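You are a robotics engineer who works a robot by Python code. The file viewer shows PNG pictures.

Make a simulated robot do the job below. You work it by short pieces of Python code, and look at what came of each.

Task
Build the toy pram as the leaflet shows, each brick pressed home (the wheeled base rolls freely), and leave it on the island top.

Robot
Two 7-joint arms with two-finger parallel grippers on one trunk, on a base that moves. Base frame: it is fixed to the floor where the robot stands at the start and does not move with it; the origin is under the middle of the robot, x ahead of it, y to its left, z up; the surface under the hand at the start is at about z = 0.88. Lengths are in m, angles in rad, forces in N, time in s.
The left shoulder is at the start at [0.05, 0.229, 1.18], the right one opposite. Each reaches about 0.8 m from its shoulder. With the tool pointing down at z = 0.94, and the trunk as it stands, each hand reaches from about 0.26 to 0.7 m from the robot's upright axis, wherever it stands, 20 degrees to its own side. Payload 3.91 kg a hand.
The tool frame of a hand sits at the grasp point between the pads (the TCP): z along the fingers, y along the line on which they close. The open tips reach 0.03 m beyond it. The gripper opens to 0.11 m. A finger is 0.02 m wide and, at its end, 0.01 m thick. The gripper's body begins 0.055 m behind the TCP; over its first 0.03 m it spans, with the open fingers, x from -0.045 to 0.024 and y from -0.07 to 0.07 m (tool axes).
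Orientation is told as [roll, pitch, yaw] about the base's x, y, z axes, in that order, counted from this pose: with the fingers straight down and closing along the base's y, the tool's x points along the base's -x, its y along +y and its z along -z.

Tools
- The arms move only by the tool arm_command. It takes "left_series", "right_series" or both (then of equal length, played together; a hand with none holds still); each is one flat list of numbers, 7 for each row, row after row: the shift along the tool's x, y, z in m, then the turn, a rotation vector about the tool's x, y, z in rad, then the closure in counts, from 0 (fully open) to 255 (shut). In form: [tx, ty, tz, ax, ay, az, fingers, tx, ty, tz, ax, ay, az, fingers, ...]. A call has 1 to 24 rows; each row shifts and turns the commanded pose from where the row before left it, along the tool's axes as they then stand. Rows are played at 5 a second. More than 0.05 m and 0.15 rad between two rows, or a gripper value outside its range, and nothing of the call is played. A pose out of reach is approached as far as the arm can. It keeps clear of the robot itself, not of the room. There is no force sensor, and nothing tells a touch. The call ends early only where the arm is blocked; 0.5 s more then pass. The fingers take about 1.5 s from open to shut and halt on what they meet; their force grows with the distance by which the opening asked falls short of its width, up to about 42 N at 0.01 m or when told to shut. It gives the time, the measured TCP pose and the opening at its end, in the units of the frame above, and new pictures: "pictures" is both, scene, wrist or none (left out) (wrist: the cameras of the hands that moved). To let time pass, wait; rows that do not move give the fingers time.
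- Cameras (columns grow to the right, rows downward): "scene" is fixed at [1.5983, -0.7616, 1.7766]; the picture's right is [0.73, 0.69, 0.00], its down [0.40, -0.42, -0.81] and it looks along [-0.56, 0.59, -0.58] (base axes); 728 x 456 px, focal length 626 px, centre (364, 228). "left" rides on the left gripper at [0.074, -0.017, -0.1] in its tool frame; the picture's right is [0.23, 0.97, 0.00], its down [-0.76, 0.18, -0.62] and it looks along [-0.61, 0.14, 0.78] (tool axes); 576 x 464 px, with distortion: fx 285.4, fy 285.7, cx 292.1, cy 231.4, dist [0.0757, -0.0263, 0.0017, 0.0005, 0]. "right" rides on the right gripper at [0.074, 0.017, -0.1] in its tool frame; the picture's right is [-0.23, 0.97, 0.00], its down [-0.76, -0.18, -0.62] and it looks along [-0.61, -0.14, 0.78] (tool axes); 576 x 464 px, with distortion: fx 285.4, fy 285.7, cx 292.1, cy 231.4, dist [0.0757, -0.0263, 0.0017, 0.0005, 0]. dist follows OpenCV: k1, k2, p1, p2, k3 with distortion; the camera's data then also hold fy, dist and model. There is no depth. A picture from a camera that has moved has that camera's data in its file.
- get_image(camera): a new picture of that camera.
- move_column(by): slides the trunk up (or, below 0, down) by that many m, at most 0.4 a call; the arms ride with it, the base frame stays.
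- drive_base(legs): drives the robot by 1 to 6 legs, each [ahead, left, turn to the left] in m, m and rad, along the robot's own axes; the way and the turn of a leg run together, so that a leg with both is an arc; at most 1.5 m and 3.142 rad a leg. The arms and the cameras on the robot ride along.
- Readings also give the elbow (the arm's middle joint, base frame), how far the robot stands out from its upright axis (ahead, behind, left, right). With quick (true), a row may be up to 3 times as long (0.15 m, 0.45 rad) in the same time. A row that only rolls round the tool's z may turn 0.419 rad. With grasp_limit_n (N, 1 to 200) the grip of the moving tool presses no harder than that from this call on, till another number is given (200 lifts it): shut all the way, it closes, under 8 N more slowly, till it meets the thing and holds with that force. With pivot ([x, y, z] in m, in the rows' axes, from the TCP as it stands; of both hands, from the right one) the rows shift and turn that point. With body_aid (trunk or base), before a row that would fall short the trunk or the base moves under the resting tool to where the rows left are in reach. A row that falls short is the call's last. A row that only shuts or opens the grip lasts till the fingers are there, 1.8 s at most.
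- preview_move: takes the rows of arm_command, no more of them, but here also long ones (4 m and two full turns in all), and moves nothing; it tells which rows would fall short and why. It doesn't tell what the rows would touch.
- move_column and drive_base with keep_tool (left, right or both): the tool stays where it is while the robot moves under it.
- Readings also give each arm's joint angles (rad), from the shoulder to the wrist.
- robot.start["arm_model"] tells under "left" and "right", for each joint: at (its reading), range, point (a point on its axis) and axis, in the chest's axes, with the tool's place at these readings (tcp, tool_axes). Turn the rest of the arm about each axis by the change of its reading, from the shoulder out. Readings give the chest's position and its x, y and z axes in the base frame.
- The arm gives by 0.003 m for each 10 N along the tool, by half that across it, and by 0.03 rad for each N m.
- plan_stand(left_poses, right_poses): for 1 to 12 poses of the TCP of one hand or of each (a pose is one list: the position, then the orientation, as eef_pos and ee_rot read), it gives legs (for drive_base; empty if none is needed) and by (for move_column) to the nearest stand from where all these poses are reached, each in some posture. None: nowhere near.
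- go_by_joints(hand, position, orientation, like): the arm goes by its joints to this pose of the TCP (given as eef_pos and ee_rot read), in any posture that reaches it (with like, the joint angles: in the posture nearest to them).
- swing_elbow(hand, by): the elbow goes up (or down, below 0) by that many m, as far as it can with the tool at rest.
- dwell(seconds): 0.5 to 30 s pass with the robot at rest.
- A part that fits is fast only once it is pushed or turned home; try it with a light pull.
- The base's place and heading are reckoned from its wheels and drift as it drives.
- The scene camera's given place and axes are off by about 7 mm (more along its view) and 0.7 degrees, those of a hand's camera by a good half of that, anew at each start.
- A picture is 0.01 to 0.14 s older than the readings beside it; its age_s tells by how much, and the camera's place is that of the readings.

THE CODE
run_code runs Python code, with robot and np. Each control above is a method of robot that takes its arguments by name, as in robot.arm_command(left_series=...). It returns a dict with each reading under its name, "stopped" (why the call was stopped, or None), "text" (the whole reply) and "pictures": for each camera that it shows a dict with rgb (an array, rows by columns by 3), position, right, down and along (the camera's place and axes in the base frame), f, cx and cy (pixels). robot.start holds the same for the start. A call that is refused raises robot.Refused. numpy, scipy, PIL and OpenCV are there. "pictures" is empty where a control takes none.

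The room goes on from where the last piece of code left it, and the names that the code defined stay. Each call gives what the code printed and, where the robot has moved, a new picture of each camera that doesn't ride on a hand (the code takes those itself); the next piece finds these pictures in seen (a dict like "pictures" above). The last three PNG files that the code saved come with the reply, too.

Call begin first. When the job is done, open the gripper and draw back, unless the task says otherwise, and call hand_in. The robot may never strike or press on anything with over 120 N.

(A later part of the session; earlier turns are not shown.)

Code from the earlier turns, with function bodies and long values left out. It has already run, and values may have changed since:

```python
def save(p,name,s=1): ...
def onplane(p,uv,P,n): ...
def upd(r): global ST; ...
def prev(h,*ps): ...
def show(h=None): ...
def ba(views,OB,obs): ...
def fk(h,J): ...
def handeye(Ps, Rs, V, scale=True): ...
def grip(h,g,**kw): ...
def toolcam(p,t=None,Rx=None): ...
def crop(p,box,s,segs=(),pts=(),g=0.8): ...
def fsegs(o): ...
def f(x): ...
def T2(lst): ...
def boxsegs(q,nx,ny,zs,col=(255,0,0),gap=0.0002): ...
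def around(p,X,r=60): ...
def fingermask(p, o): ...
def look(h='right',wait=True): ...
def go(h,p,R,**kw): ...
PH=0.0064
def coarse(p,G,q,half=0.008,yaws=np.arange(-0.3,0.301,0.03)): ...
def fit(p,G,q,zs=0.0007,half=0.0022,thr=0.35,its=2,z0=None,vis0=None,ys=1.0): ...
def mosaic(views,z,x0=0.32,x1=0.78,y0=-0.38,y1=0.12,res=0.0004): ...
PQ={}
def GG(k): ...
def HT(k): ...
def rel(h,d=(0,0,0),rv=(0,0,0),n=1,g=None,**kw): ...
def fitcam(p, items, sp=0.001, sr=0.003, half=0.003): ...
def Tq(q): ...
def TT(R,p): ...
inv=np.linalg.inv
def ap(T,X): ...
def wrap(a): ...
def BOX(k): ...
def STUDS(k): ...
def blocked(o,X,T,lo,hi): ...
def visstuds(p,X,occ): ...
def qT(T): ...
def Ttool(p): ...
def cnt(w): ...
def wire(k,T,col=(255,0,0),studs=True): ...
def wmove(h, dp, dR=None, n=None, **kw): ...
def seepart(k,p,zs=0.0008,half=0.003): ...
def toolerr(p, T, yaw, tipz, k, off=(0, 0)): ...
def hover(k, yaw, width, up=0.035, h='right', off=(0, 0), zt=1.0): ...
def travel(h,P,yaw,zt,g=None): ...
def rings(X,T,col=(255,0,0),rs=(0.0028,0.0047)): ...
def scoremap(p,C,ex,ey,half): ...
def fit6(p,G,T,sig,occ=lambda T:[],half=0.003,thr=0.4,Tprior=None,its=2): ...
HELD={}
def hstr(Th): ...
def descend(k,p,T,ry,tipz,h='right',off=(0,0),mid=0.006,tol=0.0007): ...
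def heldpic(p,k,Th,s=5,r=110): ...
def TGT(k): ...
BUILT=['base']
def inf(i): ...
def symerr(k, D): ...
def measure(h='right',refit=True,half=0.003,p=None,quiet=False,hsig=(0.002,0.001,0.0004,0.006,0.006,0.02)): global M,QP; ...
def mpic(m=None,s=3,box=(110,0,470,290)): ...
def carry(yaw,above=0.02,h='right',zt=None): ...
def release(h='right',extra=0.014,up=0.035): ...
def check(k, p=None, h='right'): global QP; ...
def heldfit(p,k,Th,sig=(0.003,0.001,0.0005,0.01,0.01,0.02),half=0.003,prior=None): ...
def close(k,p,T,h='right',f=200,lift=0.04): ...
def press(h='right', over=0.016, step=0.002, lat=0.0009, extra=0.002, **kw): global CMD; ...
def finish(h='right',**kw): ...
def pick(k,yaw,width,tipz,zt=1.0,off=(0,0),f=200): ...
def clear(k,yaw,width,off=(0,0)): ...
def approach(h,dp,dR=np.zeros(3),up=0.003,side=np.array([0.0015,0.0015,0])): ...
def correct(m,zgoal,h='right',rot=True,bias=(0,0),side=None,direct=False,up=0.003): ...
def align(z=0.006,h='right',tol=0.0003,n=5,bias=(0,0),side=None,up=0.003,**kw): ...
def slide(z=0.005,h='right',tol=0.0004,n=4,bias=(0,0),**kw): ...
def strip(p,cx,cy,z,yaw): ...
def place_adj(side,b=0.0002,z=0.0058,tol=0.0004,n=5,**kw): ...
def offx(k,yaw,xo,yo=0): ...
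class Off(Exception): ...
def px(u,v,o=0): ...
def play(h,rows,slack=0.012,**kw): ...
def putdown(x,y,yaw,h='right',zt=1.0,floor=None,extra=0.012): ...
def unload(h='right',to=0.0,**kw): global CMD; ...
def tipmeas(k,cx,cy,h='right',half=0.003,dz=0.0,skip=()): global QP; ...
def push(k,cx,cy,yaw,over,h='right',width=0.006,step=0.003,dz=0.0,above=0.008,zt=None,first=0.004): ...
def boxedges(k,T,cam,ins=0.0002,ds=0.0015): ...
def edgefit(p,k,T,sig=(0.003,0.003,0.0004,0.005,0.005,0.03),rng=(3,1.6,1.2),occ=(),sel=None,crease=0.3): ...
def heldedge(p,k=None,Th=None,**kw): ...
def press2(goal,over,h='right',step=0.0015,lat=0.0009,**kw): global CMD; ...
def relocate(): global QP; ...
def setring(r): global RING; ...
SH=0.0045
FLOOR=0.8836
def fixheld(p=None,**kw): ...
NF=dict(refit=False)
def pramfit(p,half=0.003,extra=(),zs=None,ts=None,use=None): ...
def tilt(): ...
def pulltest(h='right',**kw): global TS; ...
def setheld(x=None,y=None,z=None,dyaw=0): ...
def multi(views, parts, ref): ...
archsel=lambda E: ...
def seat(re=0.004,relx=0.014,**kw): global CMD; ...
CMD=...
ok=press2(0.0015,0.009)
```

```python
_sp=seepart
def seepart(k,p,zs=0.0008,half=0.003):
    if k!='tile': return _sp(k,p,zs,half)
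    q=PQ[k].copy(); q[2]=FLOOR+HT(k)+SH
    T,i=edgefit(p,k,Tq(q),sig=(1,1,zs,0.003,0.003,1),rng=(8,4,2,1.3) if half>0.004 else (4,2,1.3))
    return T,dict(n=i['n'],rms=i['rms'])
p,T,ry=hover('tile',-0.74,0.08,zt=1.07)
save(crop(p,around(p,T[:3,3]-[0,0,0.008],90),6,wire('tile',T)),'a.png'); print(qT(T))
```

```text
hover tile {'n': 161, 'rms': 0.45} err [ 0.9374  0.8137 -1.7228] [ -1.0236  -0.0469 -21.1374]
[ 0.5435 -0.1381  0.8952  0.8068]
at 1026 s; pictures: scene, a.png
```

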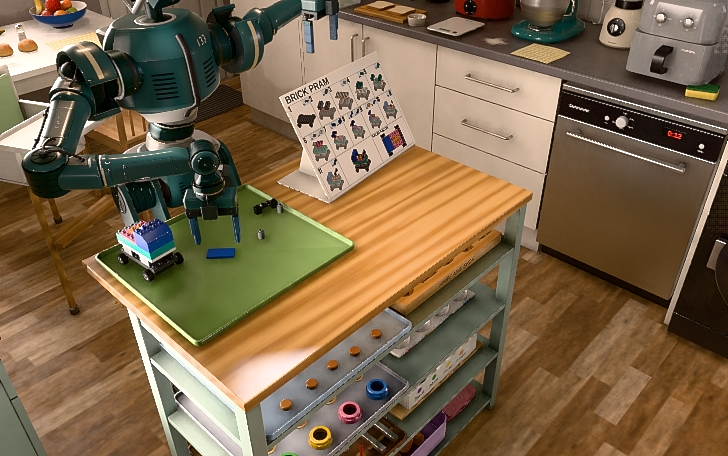

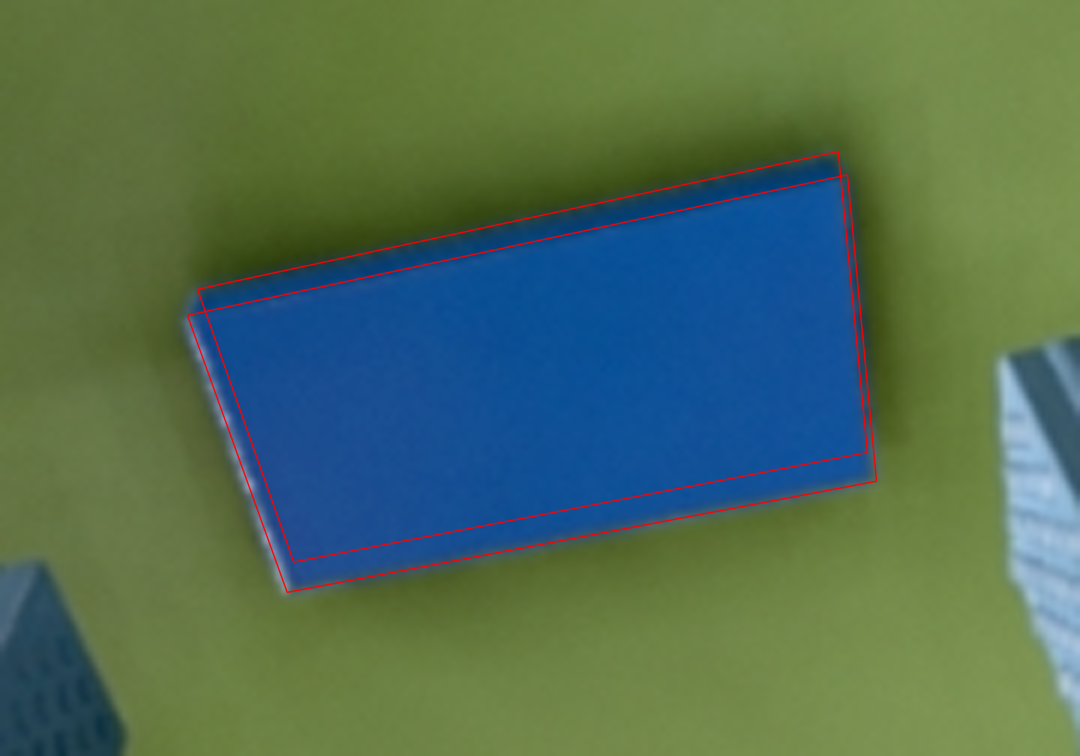

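```python
p,T=descend('tile',p,T,ry,0.0017)
p,Th=close('tile',p,T)
im=fixheld(p,sig=(0.003,0.001,0.0004,0.003,0.003,0.02)); save(im,'a.png')
```

```text
mid {'n': 161, 'rms': 0.28} [-0.7752  0.4785 -5.1011] [ 1.8266  2.1783 -2.3754]
low {'n': 161, 'rms': 0.27} [-0.483  -0.5265 -0.0412] [ 1.7875  2.2698 -1.7502]
before pos [ 0.05 -0.72 20.84] turn(z,y,x) [1.5725 0.0029 0.0003]
closed pos [ 0.05 -0.4  20.84] turn(z,y,x) [1.5708 0.0029 0.0003] {'n': 0, 'rms': 9, 's': 0} 0.0628
lifted pos [ 0.05 -0.4  20.84] turn(z,y,x) [1.5708 0.0029 0.0003] {'n': 0, 'rms': 9, 's': 0} opening 0.0628
edges pos [-0.83  0.1  22.18] turn(z,y,x) [ 1.5657  0.0059 -0.    ] 124 0.4
at 1032 s; pictures: scene, a.png
```

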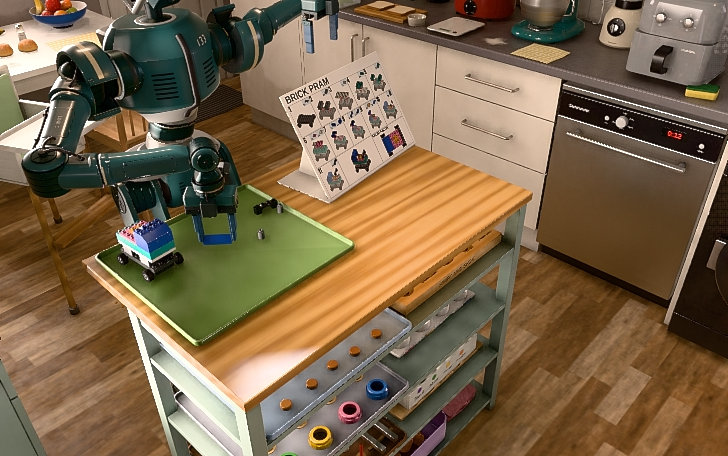

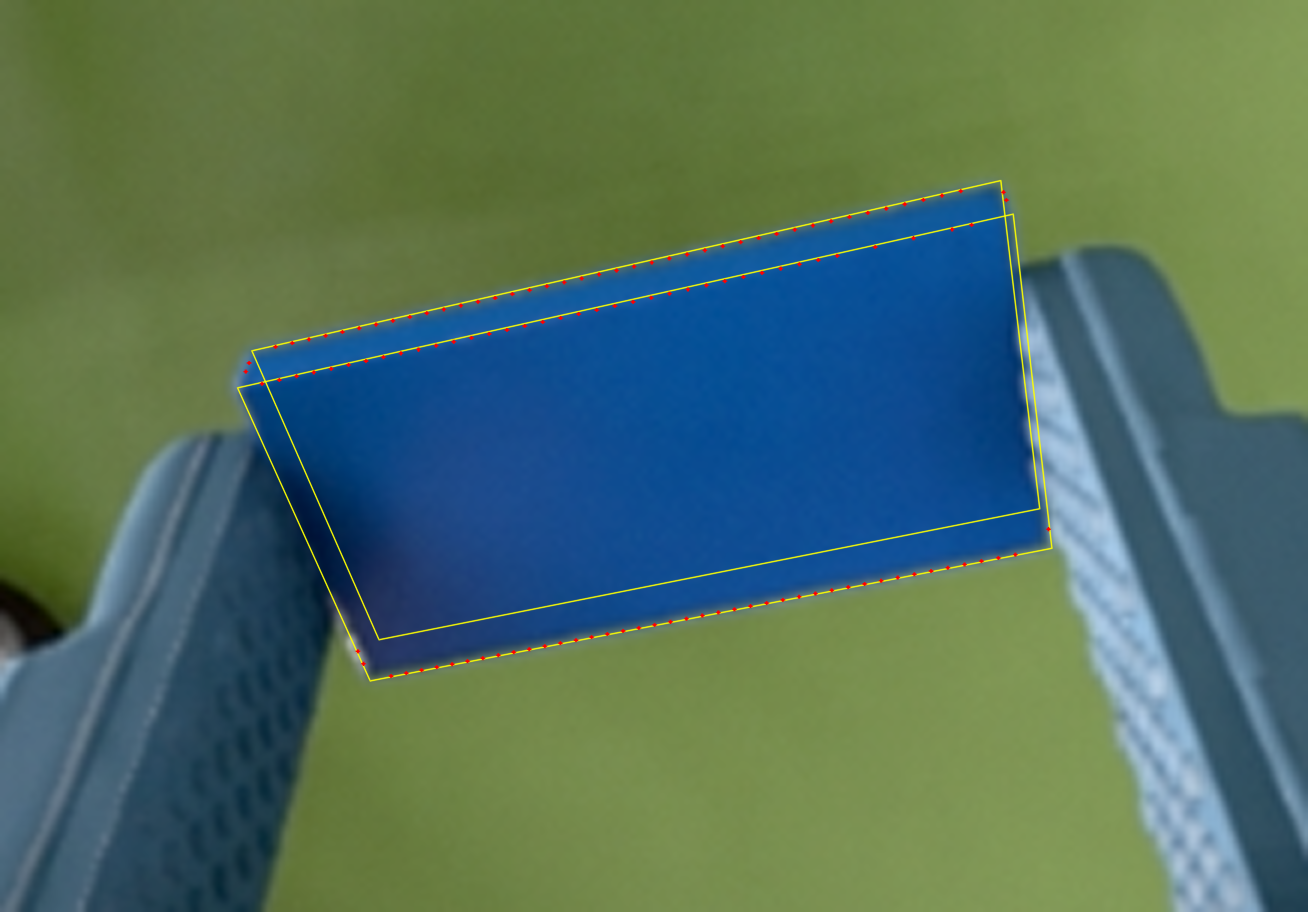

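```python
setheld(0.35,-0.3,21.3,dyaw=0.002)
wmove('right',[0.01,0.02,0.03])
carry(0.07,above=0.02,zt=1.075)
ok=align(0.007,tol=0.00035,n=7); print(ok)
CMD=M['d'][2]
for s in (CMD-0.004,0.001,0.001,0.001):
    wmove('right',[0,0,-s],step=0.002); CMD-=s; print('cmd %.1f'%(CMD*1e3),end=' '); measure()
p=M['p']; save(crop(p,(170,110,400,240),6,wire('tile',M['Tw'],(255,255,0))[:1]+wire('barch',M['Tp']@TGT('barch'),(255,0,0))[1:]),'a.png'); save(crop(p,(170,110,400,240),6),'b.png')
```

```text
tile off(mm) [ 0.35 -1.07 18.17] rot(mrad) [-4. -6.  2.] | pram [14, 0.14, 0.64] z 919.8 | held nNone [ 0.35 -0.3  21.3 ] | open 62.8
tile off(mm) [-0.93  0.31  7.18] rot(mrad) [-5. -6.  1.] | pram [13, 0.13, 0.67] z 920.0 | held nNone [ 0.35 -0.3  21.3 ] | open 62.8
tile off(mm) [0.9  0.49 6.61] rot(mrad) [-5. -6.  1.] | pram [14, 0.15, 0.66] z 919.7 | held nNone [ 0.35 -0.3  21.3 ] | open 62.8
tile off(mm) [-0.13 -0.48  6.45] rot(mrad) [-5. -6.  1.] | pram [14, 0.17, 0.66] z 919.8 | held nNone [ 0.35 -0.3  21.3 ] | open 62.8
tile off(mm) [-0.1  -0.46  6.95] rot(mrad) [-4. -6.  2.] | pram [14, 0.16, 0.66] z 920.1 | held nNone [ 0.35 -0.3  21.3 ] | open 62.8
tile off(mm) [ 0.25 -0.14  7.1 ] rot(mrad) [-4. -6.  1.] | pram [14, 0.16, 0.66] z 920.1 | held nNone [ 0.35 -0.3  21.3 ] | open 62.8
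True
cmd 4.0 tile off(mm) [-0.24  0.55  5.53] rot(mrad) [-3. -5.  2.] | pram [14, 0.15, 0.66] z 920.1 | held nNone [ 0.35 -0.3  21.3 ] | open 62.8
cmd 3.0 tile off(mm) [-0.22  0.56  5.53] rot(mrad) [-3. -4.  2.] | pram [14, 0.15, 0.65] z 919.5 | held nNone [ 0.35 -0.3  21.3 ] | open 62.8
cmd 2.0 tile off(mm) [-0.23  0.57  5.47] rot(mrad) [-3. -3.  2.] | pram [14, 0.15, 0.66] z 919.5 | held nNone [ 0.35 -0.3  21.3 ] | open 62.8
cmd 1.0 tile off(mm) [-0.15  0.49  5.54] rot(mrad) [-2. -1.  1.] | pram [14, 0.16, 0.65] z 920.0 | held nNone [ 0.35 -0.3  21.3 ] | open 62.8
at 1050 s; pictures: scene, a.png, b.png
```

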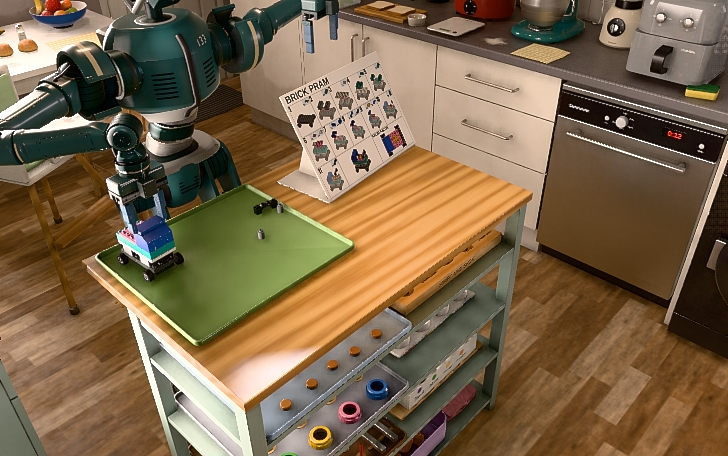

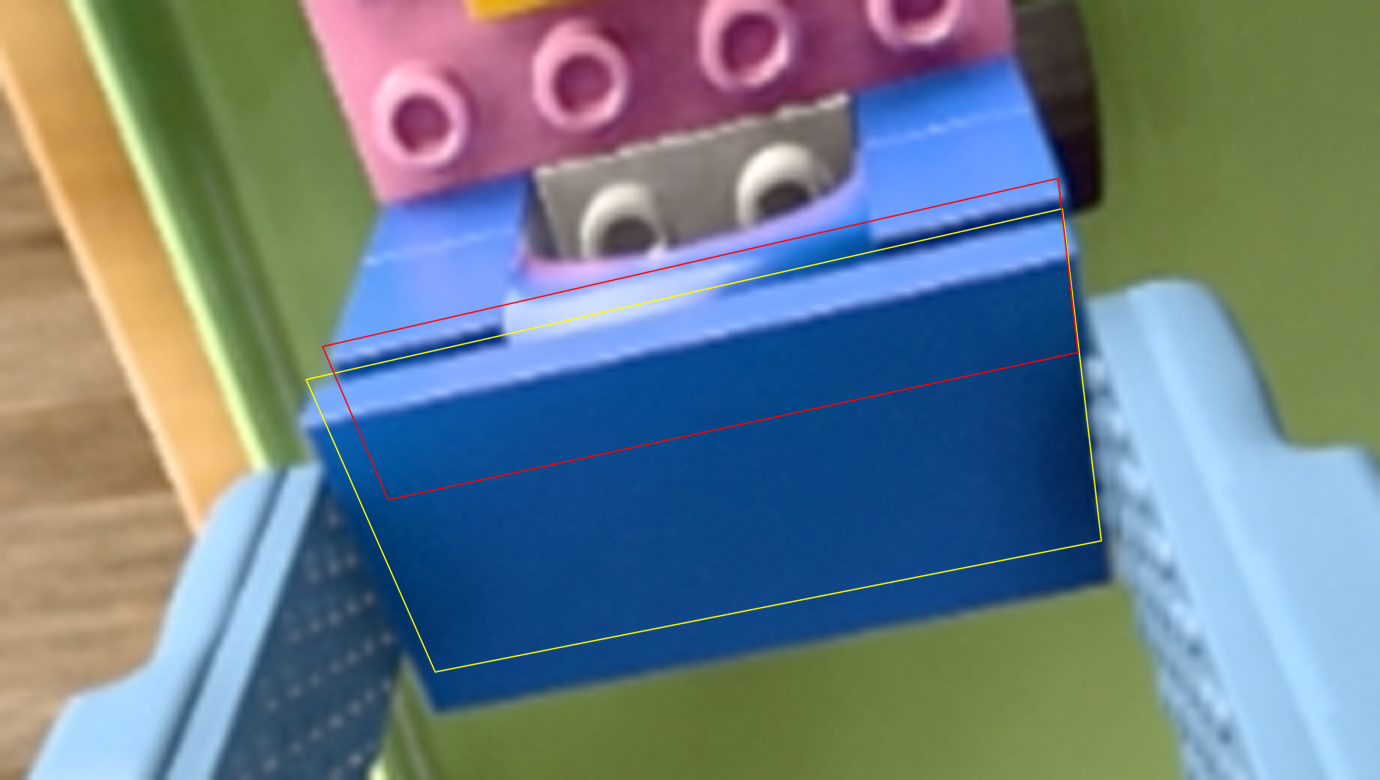

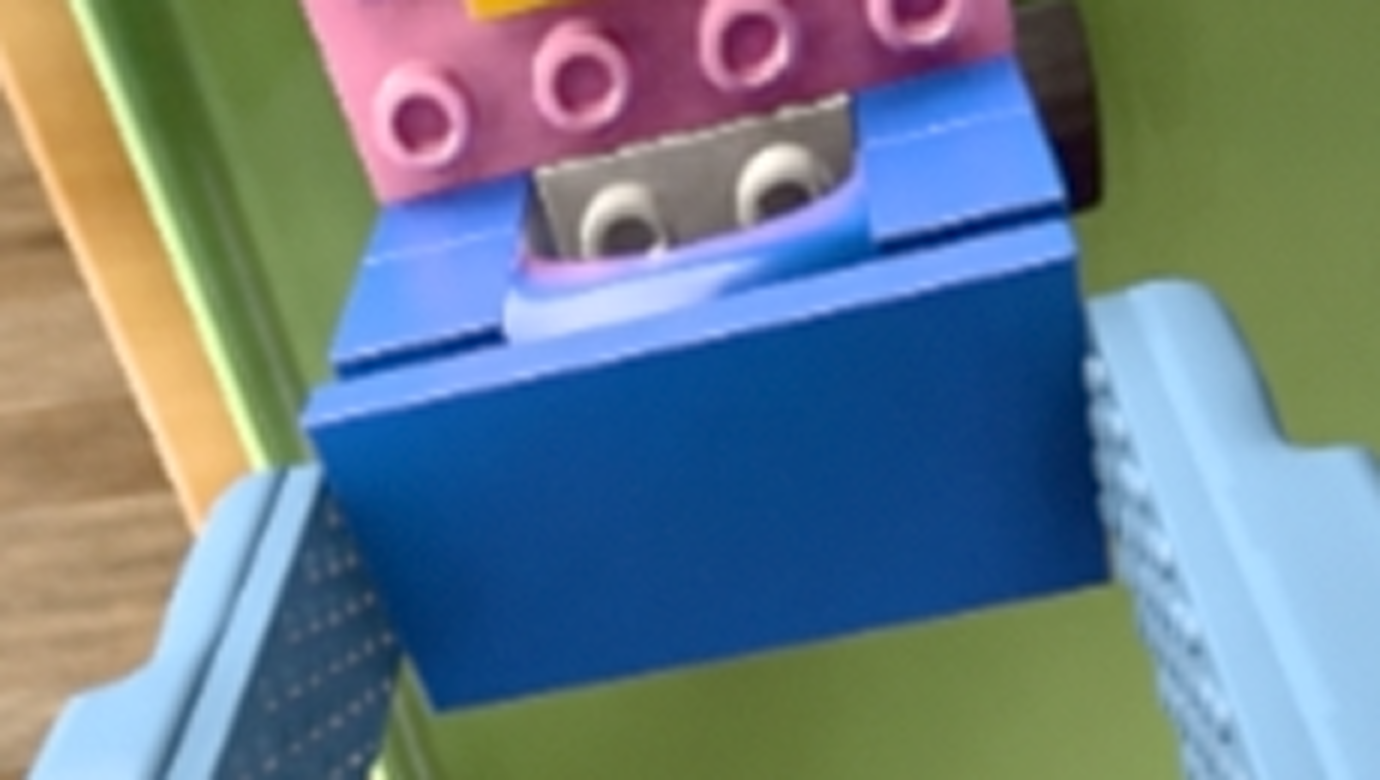

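```python
def cp(u,v,box=(170,110),s=6): return np.array([(u+0.5)/s-0.5+box[0],(v+0.5)/s-0.5+box[1]])
def onp(p,Tp,uv,z):
    return ap(inv(Tp),onplane(p,uv,ap(Tp,np.array([0,0,z])),Tp[:3,2]))*1e3
za=0.0832-SH
A_=onp(p,M['Tp'],[cp(333,361),cp(1066,203)],za); print('arch',A_,A_.mean(0))
for gap in (0.0037,0.0045,0.0055):
    B_=onp(p,M['Tp'],[cp(303,426),cp(1078,256),cp(435,715),cp(1112,582)],za+gap+PH); print(gap,B_.round(2).tolist(),'near-arch',(B_[:2].mean(0)-A_.mean(0)).round(2))
Te,im=heldedge(p,sig=(0.003,0.001,0.002,0.003,0.003,0.02),crease=0.0)
```

```text
arch [[-17.6375  31.5227  78.7   ]
 [-18.3529 -32.344   78.7   ]] [-17.9952  -0.4107  78.7   ]
0.0037 [[-18.2, 32.51, 88.8], [-18.34, -31.76, 88.8], [-49.8, 32.29, 88.8], [-49.56, -31.51, 88.8]] near-arch [-0.28  0.79 10.1 ]
0.0045 [[-17.82, 32.19, 89.6], [-17.96, -31.67, 89.6], [-49.22, 31.97, 89.6], [-48.99, -31.43, 89.6]] near-arch [ 0.1   0.67 10.9 ]
0.0055 [[-17.35, 31.8, 90.6], [-17.48, -31.56, 90.6], [-48.49, 31.58, 90.6], [-48.27, -31.32, 90.6]] near-arch [ 0.58  0.53 11.9 ]
edges pos [-0.78 -0.08 22.41] turn(z,y,x) [ 1.5674  0.0064 -0.0001] 127 0.22
at 1050 s; pictures: none, as the robot has not moved
```

```python
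setheld(0.15,-0.22,22.3,dyaw=0.0)
def engage(tries=5,z=0.0058,tol=0.0003,zin=0.00415,**kw):
    global CMD
    akw={a:kw.pop(a) for a in('bias','side','up') if a in kw}
    for t in range(tries):
        align(z,tol=tol,n=5,**akw,**kw); CMD=M['d'][2]
        s=CMD-0.0022; wmove('right',[0,0,-s],step=0.002); CMD-=s; print('touch',end=' '); m=measure(**kw)
        if m['d'][2]<zin and np.hypot(*m['d'][:2])<0.0008: return True
        wmove('right',[0,0,z-CMD],step=0.002); CMD=z
    return False
def cont(goal,over,step=0.002,**kw):
    global CMD
    while M['d'][2]-CMD<over:
        wmove('right',[0,0,-step],step=0.002); CMD-=step; print('cmd %.1f'%(CMD*1e3),end=' '); m=measure(**kw)
        if m['i']['n']<2 or np.hypot(*m['d'][:2])>0.0015 or np.abs(m['rv']).max()>0.05: print('halt'); return False
        if m['d'][2]<goal: return True
    print('not home'); return False
wmove('right',[0,0,0.006-CMD+0.001],step=0.002)
ok=engage(); print(ok)
if ok: ok=cont(0.0008,0.015); print(ok)
save(crop(M['p'],(170,110,400,240),5),'b.png')
```

```text
tile off(mm) [-0.37  0.75  6.77] rot(mrad) [-6. -5.  2.] | pram [14, 0.15, 0.67] z 919.8 | held nNone [ 0.15 -0.22 22.3 ] | open 62.8
tile off(mm) [-0.78  0.17  4.73] rot(mrad) [-5. -6.  2.] | pram [14, 0.15, 0.66] z 919.7 | held nNone [ 0.15 -0.22 22.3 ] | open 62.8
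tile off(mm) [0.71 0.03 6.57] rot(mrad) [-6. -5.  1.] | pram [14, 0.14, 0.66] z 919.8 | held nNone [ 0.15 -0.22 22.3 ] | open 62.8
tile off(mm) [-0.11 -0.56  5.33] rot(mrad) [-6. -5.  2.] | pram [14, 0.15, 0.66] z 919.6 | held nNone [ 0.15 -0.22 22.3 ] | open 62.8
tile off(mm) [0.17 0.72 5.87] rot(mrad) [-5. -5.  2.] | pram [14, 0.17, 0.67] z 919.4 | held nNone [ 0.15 -0.22 22.3 ] | open 62.8
tile off(mm) [ 0.18 -0.29  5.49] rot(mrad) [-5. -5.  2.] | pram [14, 0.16, 0.65] z 920.2 | held nNone [ 0.15 -0.22 22.3 ] | open 62.8
touch tile off(mm) [ 0.36 -0.08  3.99] rot(mrad) [-4. -4. -1.] | pram [14, 0.16, 0.66] z 919.8 | held nNone [ 0.15 -0.22 22.3 ] | open 62.8
True
cmd 0.2 tile off(mm) [ 0.35 -0.09  3.81] rot(mrad) [-3. -3. -1.] | pram [14, 0.16, 0.66] z 919.7 | held nNone [ 0.15 -0.22 22.3 ] | open 62.8
cmd -1.8 tile off(mm) [ 0.4  -0.15  3.68] rot(mrad) [-1.  1. -2.] | pram [14, 0.16, 0.66] z 919.7 | held nNone [ 0.15 -0.22 22.3 ] | open 62.8
cmd -3.8 tile off(mm) [ 0.38 -0.16  3.47] rot(mrad) [-0.  2. -2.] | pram [14, 0.16, 0.66] z 919.7 | held nNone [ 0.15 -0.22 22.3 ] | open 62.5
cmd -5.8 tile off(mm) [ 0.39 -0.14  3.33] rot(mrad) [-1.  3. -2.] | pram [14, 0.16, 0.66] z 919.7 | held nNone [ 0.15 -0.22 22.3 ] | open 62.5
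cmd -7.8 tile off(mm) [ 0.36 -0.17  0.49] rot(mrad) [-1.  3. -0.] | pram [14, 0.17, 0.64] z 920.1 | held nNone [ 0.15 -0.22 22.3 ] | open 62.5
True
at 1067 s; pictures: scene, b.png
```

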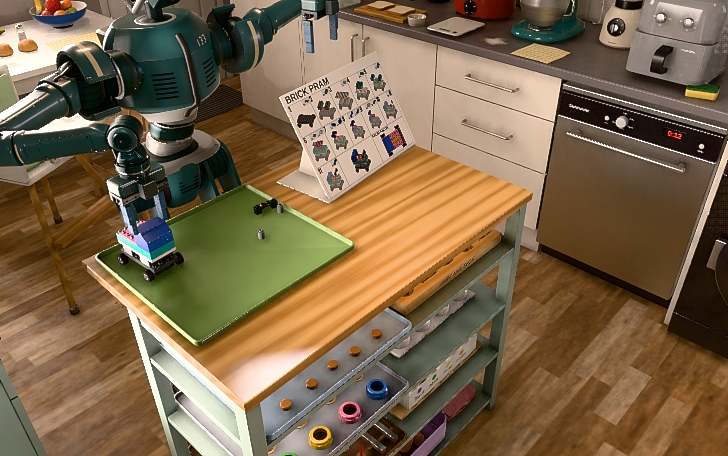

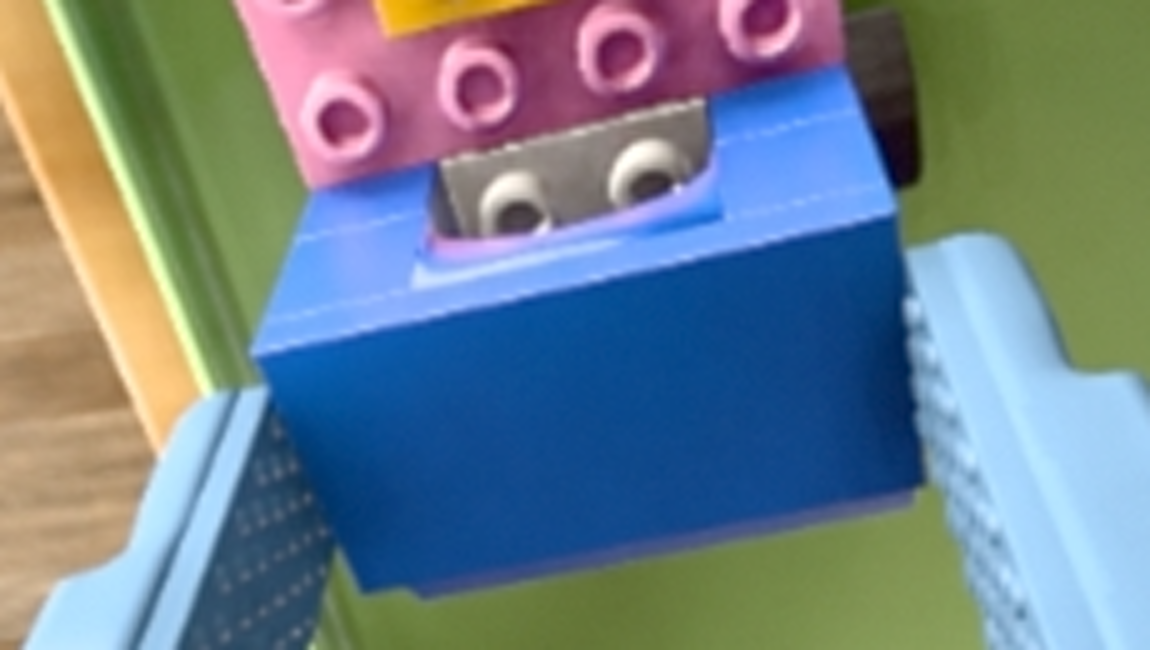

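```python
wmove('right',[0,0,-0.002]); CMD-=0.002; measure(); unload()
if pulltest():
    release(up=0.02); BUILT.append('tile')
    p=push('tile',-0.032,0,0.07,0.012,dz=-SH,width=0.02,step=0.003)
    grip('right',cnt(0.09)); p=look(); save(crop(p,(110,0,470,290),3),'b.png')
```

```text
tile off(mm) [ 0.36 -0.2   0.4 ] rot(mrad) [ 0.  4. -1.] | pram [14, 0.16, 0.66] z 920.1 | held nNone [ 0.15 -0.22 22.3 ] | open 62.5
unloaded tile off(mm) [ 0.17 -0.07  0.22] rot(mrad) [-5. -6. -0.] | pram [14, 0.11, 0.66] z 920.0 | held nNone [ 0.15 -0.22 22.3 ] | open 62.5
pull tile off(mm) [0.03 0.1  0.13] rot(mrad) [-11. -11.  -0.] | pram [14, 0.1, 0.66] z 921.9 | held nNone [ 0.15 -0.22 22.3 ] | open 62.5
tilt [ 6.  7. -0.]
back tile off(mm) [ 0.23 -0.03  0.36] rot(mrad) [-6. -4. -0.] | pram [14, 0.11, 0.65] z 919.8 | held nNone [ 0.15 -0.22 22.3 ] | open 62.5
FAST
tip [-1.53  0.39  9.45] | part [-0. -0.  0.] [-0.  0.  0.] 0 | pram [13, 0.15, 0.66] [ 0.4522 -0.2687  0.9195 -3.0627]
tip [ 0.75 -0.29  4.13] | part [0. 0. 0.] [ 0. -0. -0.] 0 | pram [14, 0.16, 0.66] [ 0.4515 -0.268   0.9202 -3.0628]
tip [0.08 0.41 5.21] | part [-0. -0. -0.] [ 0. -0.  0.] 0 | pram [14, 0.15, 0.66] [ 0.4517 -0.2686  0.9196 -3.0637]
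cmd 0.0 tip [-0.75 -0.06  0.87] | part [-0.  0.  0.] [ 0. -0.  0.] 0 | pram [14, 0.14, 0.66] [ 0.4523 -0.2692  0.9202 -3.0631]
cmd -3.0 tip [-0.74 -0.11  0.75] | part [ 0.  0. -0.] [-0.  0.  0.] 0 | pram [14, 0.15, 0.66] [ 0.4528 -0.2689  0.9196 -3.0635]
cmd -6.0 tip [-0.75 -0.14  0.57] | part [-0. -0. -0.] [-0.  0.  0.] 0 | pram [14, 0.15, 0.67] [ 0.4523 -0.2683  0.9201 -3.0639]
cmd -9.0 tip [-0.75 -0.13  0.41] | part [-0.  0.  0.] [-0.  0.  0.] 0 | pram [14, 0.15, 0.64] [ 0.4523 -0.2685  0.9193 -3.0645]
cmd -12.0 tip [-0.71 -0.13  0.46] | part [-0.  0.  0.] [-0. -0. -0.] 0 | pram [14, 0.15, 0.64] [ 0.4534 -0.2678  0.9203 -3.0644]
at 1089 s; pictures: scene, b.png
```

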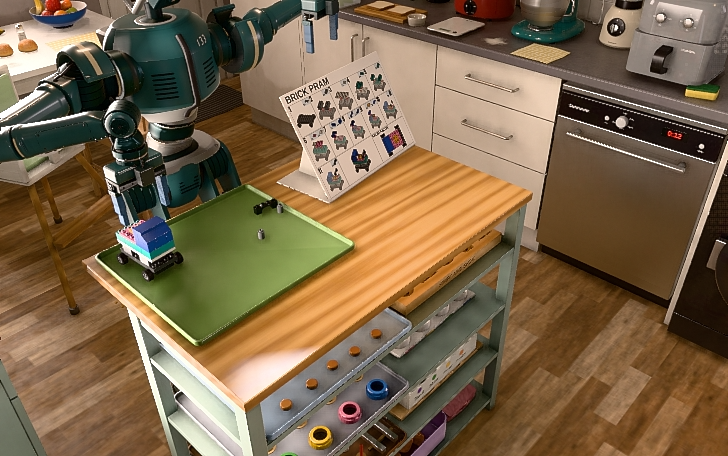

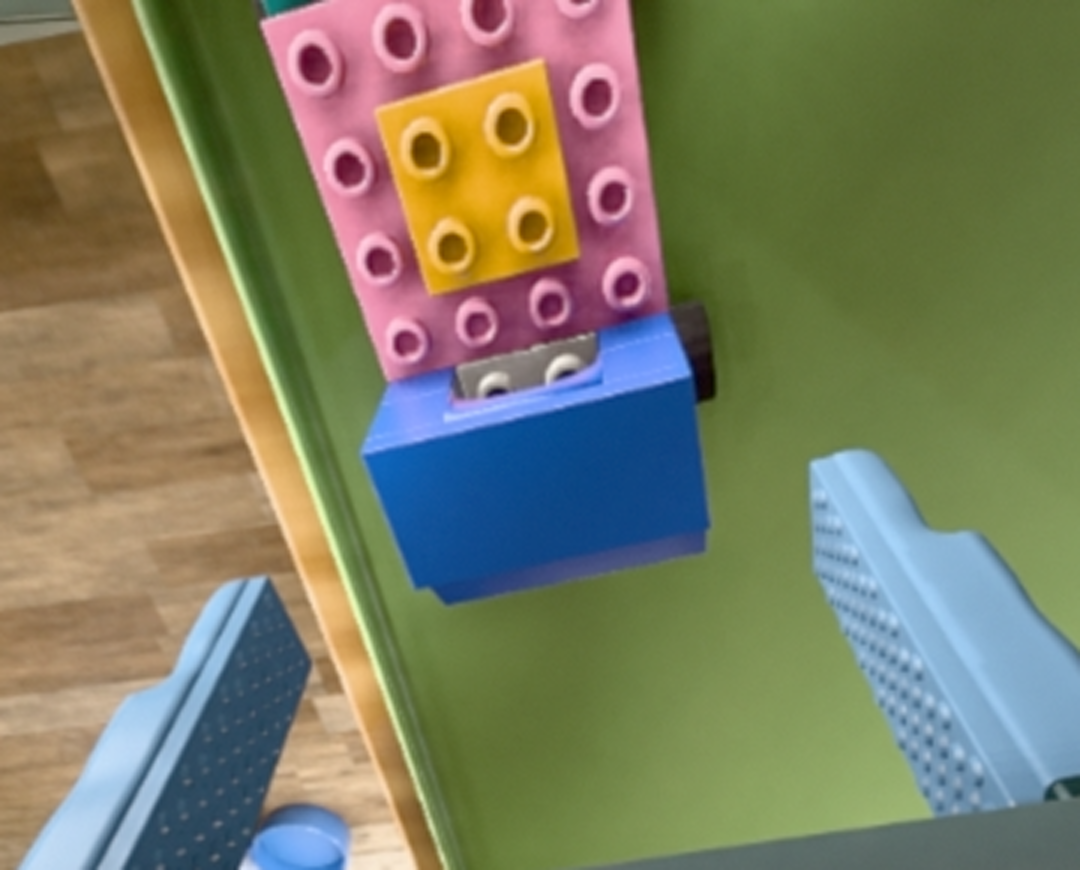

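```python
SH=0.0041; FLOOR=0.8839; setring(0.0042)
travel('right',[0.49,-0.26,1.08],0.07,1.08)
r=upd(robot.drive_base(legs=[[-0.04,0,0]])); print(r['stopped'])
travel('right',[0.46,-0.26,1.08],0.07,1.08); relocate()
o=offx('rnd1',-3.07,-0.001)
pick('rnd1',-3.07,0.03,0.0095,zt=1.08,off=o)
save(heldpic(look(),'rnd1',HELD['right'][1],6,70),'a.png')
carry(-3.07,above=0.02,zt=1.08)
print(align(0.010,bias=(0.0016,0),side=(1,-1),tol=0.0006,n=3)); print(hstr(M['Th'])); save(mpic(),'b.png'); show('right')
```

```text
None
pram {'n': 20, 'rms': 0.11, 's': 0.65} [ 0.4511 -0.2686  0.9203 -3.0639] [-2.342  -0.7633  0.2336  0.5003]
hover rnd1 {'n': 1, 'rms': 0.0, 's': 0.55} err [ 1.1407  0.8403 -1.2711] [-3.1918 -0.1159  3.1059]
mid {'n': 0, 'rms': 9, 's': 0} [-0.9791  0.7943 -6.2871] [-3.5233 -0.2799  0.9437]
low {'n': 0, 'rms': 9, 's': 0} [-0.8653 -0.0352 -0.4515] [-1.9341 -0.0569  2.1217]
low {'n': 1, 'rms': 0.0, 's': 0.4} [ 0.194  -0.8979 -0.2496] [3.4002 5.7392 3.7719]
low {'n': 0, 'rms': 9, 's': 0} [ 0.7174  0.4041 -0.0677] [ 3.0218 -6.1838 -6.2433]
before pos [ 1.85 -0.38 16.26] turn(z,y,x) [0.0774 0.0064 0.0026]
closed pos [ 1.85 -0.4  16.26] turn(z,y,x) [0.0774 0.0064 0.0026] {'n': 0, 'rms': 9, 's': 0} 0.0143
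lifted pos [ 1.85 -0.4  16.26] turn(z,y,x) [0.0774 0.0064 0.0026] {'n': 0, 'rms': 9, 's': 0} opening 0.0143
rnd1 off(mm) [ 0.07 -0.78 20.34] rot(mrad) [-2.  9.  0.] | pram [18, 0.2, 0.59] z 920.1 | held n1 [ 1.49  0.19 16.26] | open 14.3
rnd1 off(mm) [ 1.47 -0.92  9.85] rot(mrad) [-1.  9.  0.] | pram [18, 0.23, 0.58] z 920.2 | held n1 [ 1.51  0.15 16.26] | open 14.3
rnd1 off(mm) [1.7  0.38 9.5 ] rot(mrad) [-1.  8.  0.] | pram [18, 0.25, 0.57] z 920.5 | held n1 [ 1.48  0.16 16.26] | open 14.3
True
pos [ 1.48  0.16 16.26] turn(z,y,x) [0.0774 0.0064 0.0026]
right [0.3934, -0.2992, 1.0118] [-0.002, 0.001, -3.071] open 0.0143 J [1.258, 1.45, -1.36, 2.278, -1.662, 1.518, 0.756] elb [0.1735, -0.5058, 1.215]
t 1118.3 chest [0.0705, 0.0301, 1.2315] base [0.0696, 0.03, -0.004]
at 1118 s; pictures: scene, a.png, b.png
```

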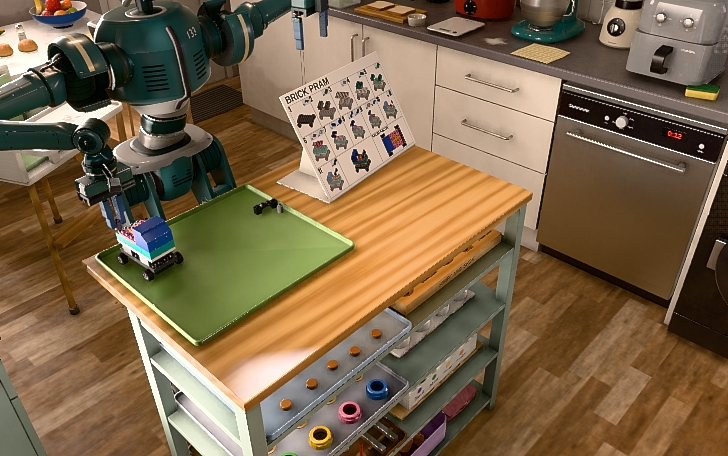

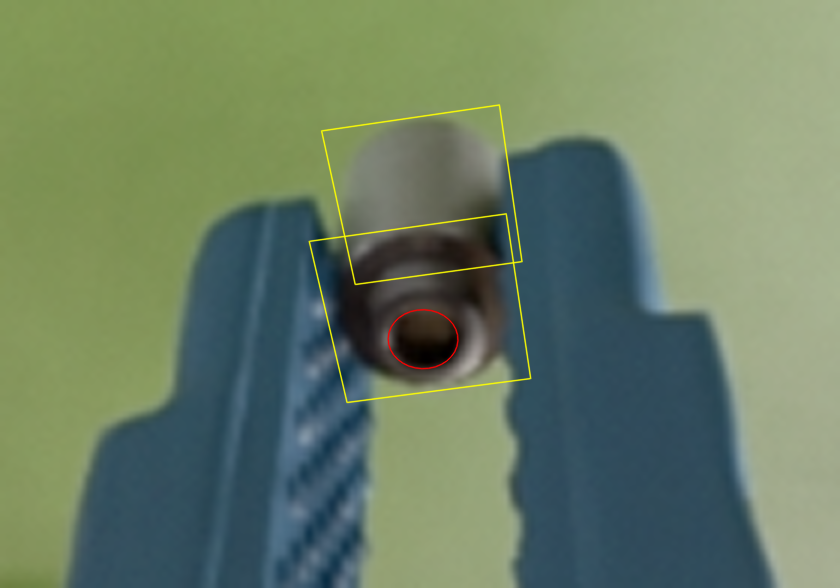

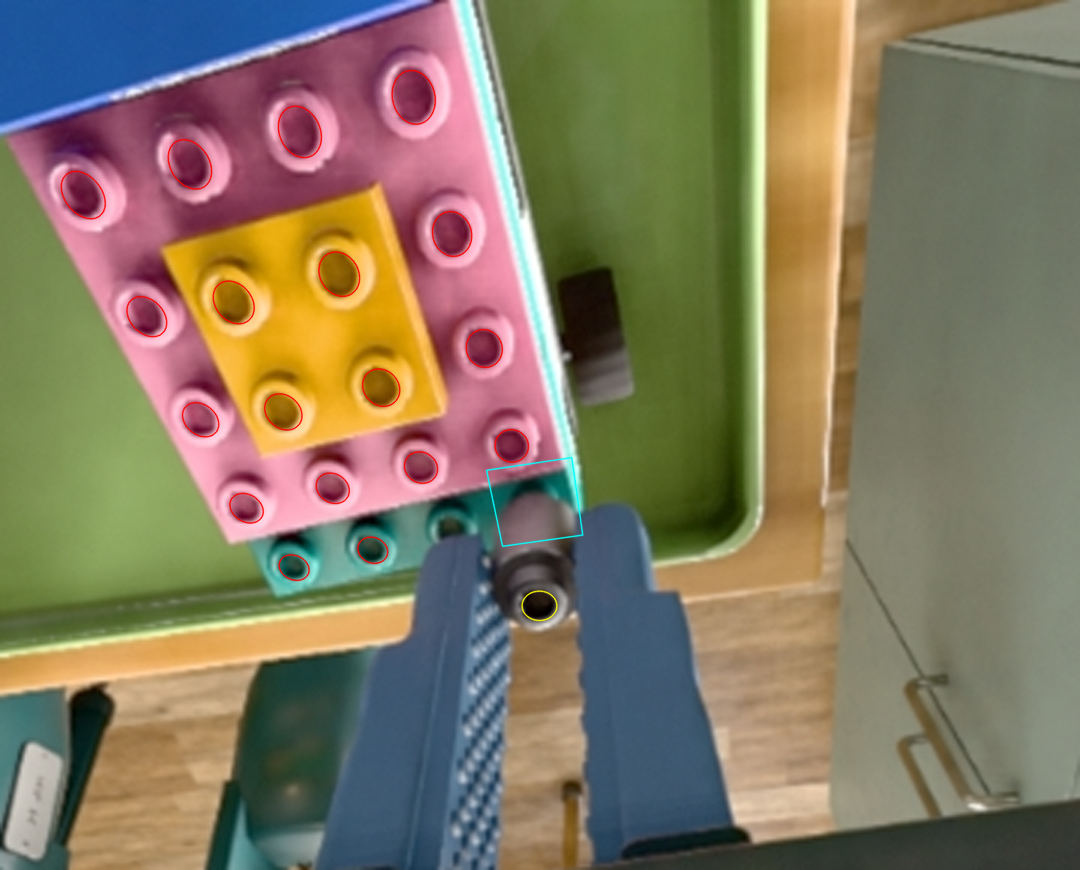

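```python
CMD=M['d'][2]
for s in (CMD-0.0055,0.0012,0.0012,0.001):
    wmove('right',[0,0,-s],step=0.002); CMD-=s; print('cmd %.1f'%(CMD*1e3),end=' '); measure(**NF)
```

```text
cmd 5.5 rnd1 off(mm) [ 1.36 -0.14  5.75] rot(mrad) [-1.  9.  0.] | pram [18, 0.24, 0.59] z 920.2 | held nNone [ 1.85 -0.4  16.26] | open 14.3
cmd 4.3 rnd1 off(mm) [ 1.39 -0.16  4.67] rot(mrad) [-0.  8.  0.] | pram [18, 0.24, 0.58] z 919.4 | held nNone [ 1.85 -0.4  16.26] | open 14.3
cmd 3.1 rnd1 off(mm) [ 1.42 -0.19  3.93] rot(mrad) [0. 9. 0.] | pram [18, 0.25, 0.58] z 920.2 | held nNone [ 1.85 -0.4  16.26] | open 14.3
cmd 2.1 rnd1 off(mm) [ 1.4  -0.19  3.93] rot(mrad) [ 1. 10.  0.] | pram [18, 0.24, 0.58] z 920.2 | held nNone [ 1.85 -0.4  16.26] | open 14.3
at 1122 s; pictures: scene
```

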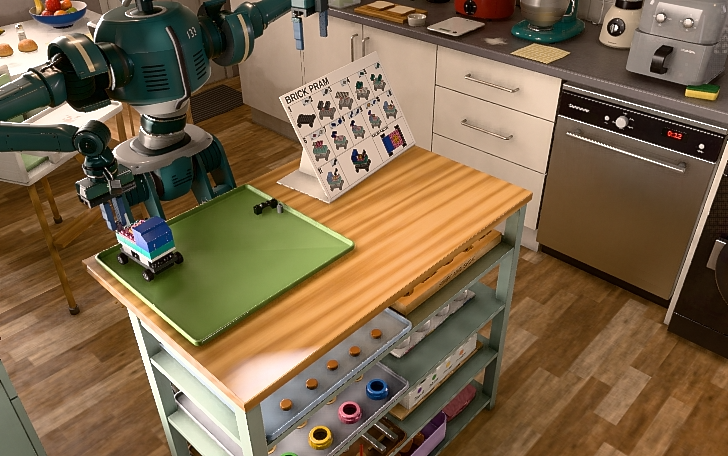

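```python
setheld(1.55,0.15,16.15)
wmove('right',[0,0,0.0055-CMD],step=0.002)
ok=engage(z=0.0052,tol=0.0003,zin=0.0038,side=(0.7,-0.7),up=0.0009,**NF); print(ok)
if ok:
    TS=0.01; ok=cont(0.0005,0.0045,step=0.001,**NF); print(ok,tilt()); TS=0.003
save(mpic(),'b.png')
```

```text
rnd1 off(mm) [1.62 0.34 5.57] rot(mrad) [-1.  9.  0.] | pram [18, 0.24, 0.59] z 920.0 | held nNone [ 1.55  0.15 16.15] | open 14.3
rnd1 off(mm) [ 0.03 -0.71  5.51] rot(mrad) [0. 8. 0.] | pram [18, 0.24, 0.58] z 919.7 | held nNone [ 1.55  0.15 16.15] | open 14.3
rnd1 off(mm) [0.12 0.75 5.13] rot(mrad) [-1.  9.  0.] | pram [18, 0.24, 0.58] z 919.6 | held nNone [ 1.55  0.15 16.15] | open 14.3
rnd1 off(mm) [ 0.05 -0.71  5.01] rot(mrad) [0. 9. 0.] | pram [18, 0.25, 0.57] z 919.9 | held nNone [ 1.55  0.15 16.15] | open 14.3
rnd1 off(mm) [0.21 0.71 6.13] rot(mrad) [-1. 10.  0.] | pram [18, 0.23, 0.58] z 920.1 | held nNone [ 1.55  0.15 16.15] | open 14.3
rnd1 off(mm) [ 0.05 -0.96  4.44] rot(mrad) [-1. -5. -0.] | pram [18, 0.24, 0.57] z 919.7 | held nNone [ 1.55  0.15 16.15] | open 14.3
touch rnd1 off(mm) [ 0.25 -0.18  2.95] rot(mrad) [-1. -3. -0.] | pram [18, 0.26, 0.58] z 920.4 | held nNone [ 1.55  0.15 16.15] | open 14.3
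True
cmd 1.2 rnd1 off(mm) [ 0.2  -0.06  2.46] rot(mrad) [ 7.  1. -0.] | pram [18, 0.2, 0.58] z 919.5 | held nNone [ 1.55  0.15 16.15] | open 14.3
cmd 0.2 rnd1 off(mm) [ 0.17 -0.01  2.54] rot(mrad) [ 9.  2. -0.] | pram [18, 0.21, 0.58] z 919.3 | held nNone [ 1.55  0.15 16.15] | open 14.3
cmd -0.8 rnd1 off(mm) [ 0.16 -0.02  0.85] rot(mrad) [ 8.  2. -0.] | pram [18, 0.23, 0.58] z 920.4 | held nNone [ 1.55  0.15 16.15] | open 14.3
cmd -1.8 rnd1 off(mm) [ 0.15 -0.    0.33] rot(mrad) [ 8.  1. -0.] | pram [18, 0.22, 0.58] z 920.1 | held nNone [ 1.55  0.15 16.15] | open 14.3
True [-14.  -8.  -0.]
at 1137 s; pictures: scene, b.png
```

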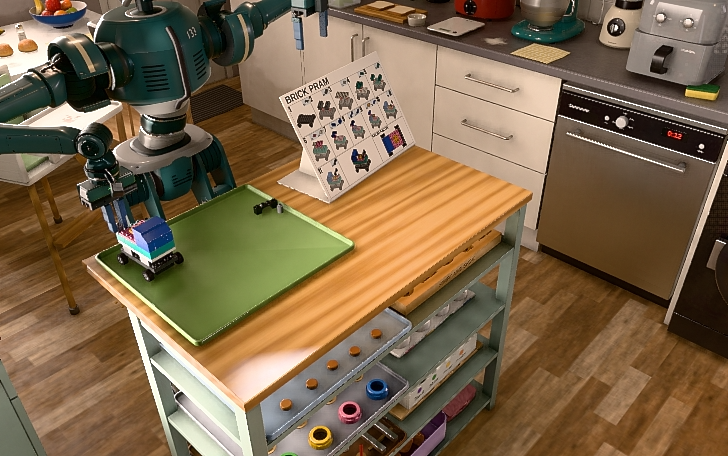

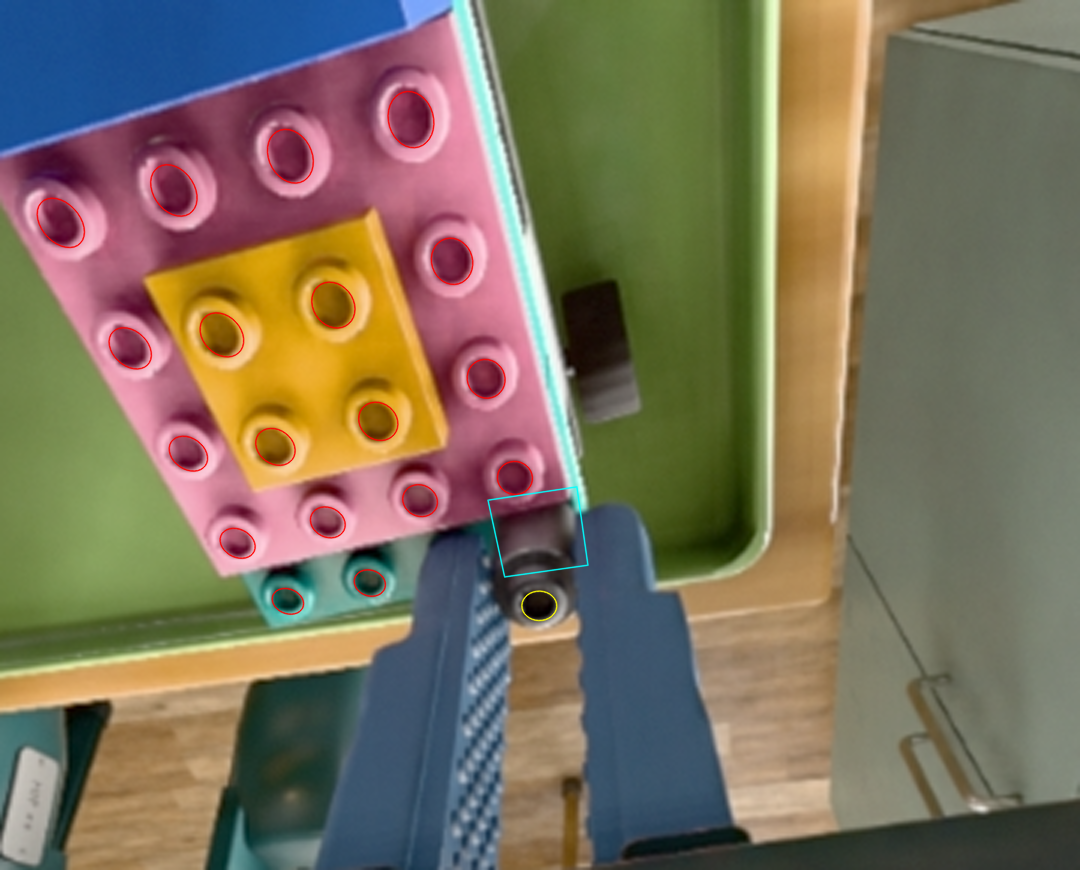

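```python
for s in (0.001,0.0006):
    wmove('right',[0,0,-s]); CMD-=s; measure(**NF)
unload(**NF); finish(extra=0.008)
travel('right',[0.47,-0.05,1.03],0.6,1.08); show('right')
p=look()
for k in('black','rnd2'):
    T,i=seepart(k,p,half=0.005); print(k,qT(T),PQ[k],inf(i))
clear('black',1.42,0.027); clear('rnd2',0,0.02)
t=prev('right',([0.47,0.0,0.98],[0,0,1.42]),([0.47,0.055,0.96],[0,0,1.42]),([0.47,0.055,0.92],[0,0,1.42]))
t=prev('right',([0.47,0.0,0.98],[0,0,1.47]),([0.47,0.055,0.96],[0,0,1.47]),([0.47,0.055,0.92],[0,0,1.47]))
save(crop(p,(200,20,576,290),3,wire('black',Tq(PQ['black']))+wire('rnd2',Tq(PQ['rnd2']))),'a.png')
```

```text
rnd1 off(mm) [ 0.21 -0.19 -0.06] rot(mrad) [ 0. -2.  0.] | pram [18, 0.27, 0.58] z 920.1 | held nNone [ 1.55  0.15 16.15] | open 14.3
rnd1 off(mm) [ 0.22 -0.19 -0.07] rot(mrad) [ 1. -1.  0.] | pram [18, 0.26, 0.58] z 920.1 | held nNone [ 1.55  0.15 16.15] | open 14.3
unloaded rnd1 off(mm) [ 0.28 -0.09  0.27] rot(mrad) [-1.  2.  0.] | pram [18, 0.31, 0.59] z 920.8 | held nNone [ 1.55  0.15 16.15] | open 14.3
check rnd1 [ 0.35 -0.04  0.18] [ 0.  0. -0.] {'n': 1, 'rms': 0.0, 's': 0.7} pram {'n': 19, 'rms': 0.17, 's': 0.6} [ 0.4532 -0.2689  0.9196 -3.0606]
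right [0.4672, -0.0488, 1.0308] [0.0, 0.011, 0.599] open 0.022 J [1.436, 0.529, -1.456, 1.934, -1.656, 1.663, -2.347] elb [0.3948, -0.3378, 1.1949]
t 1150.6 chest [0.0712, 0.0303, 1.2315] base [0.0696, 0.03, -0.004]
black [0.4671 0.0532 0.9072 1.4209] [0.4671 0.0532 0.9082 1.4209] {'n': 0, 'rms': 9, 's': 0}
rnd2 [ 0.5029  0.0722  0.9072 -0.0009] [ 0.5029  0.0722  0.9072 -0.0009] {'n': 0, 'rms': 9, 's': 0}
black yaw 1.42 [('rnd2', np.float64(5.1)), ('base', np.float64(256.5))] x 0.441..0.493 y 0.040..0.067
rnd2 yaw 0.00 [('black', np.float64(13.1)), ('base', np.float64(266.6))] x 0.493..0.513 y 0.051..0.094
right hand would fall short: row 2, 3, 4 (row 2: joint 7 at its end (1 is at the shoulder); short by 0.008 m and 0.087 rad; another posture of the arm reaches the last pose; with body_aid the robot looks for a place from which the rows are in reach)
right hand would fall short: row 2, 3, 4 (row 2: joint 7 at its end (1 is at the shoulder); short by 0.011 m and 0.14 rad; another posture of the arm reaches the last pose; with body_aid the robot looks for a place from which the rows are in reach)
at 1151 s; pictures: scene, b.png, a.png
```

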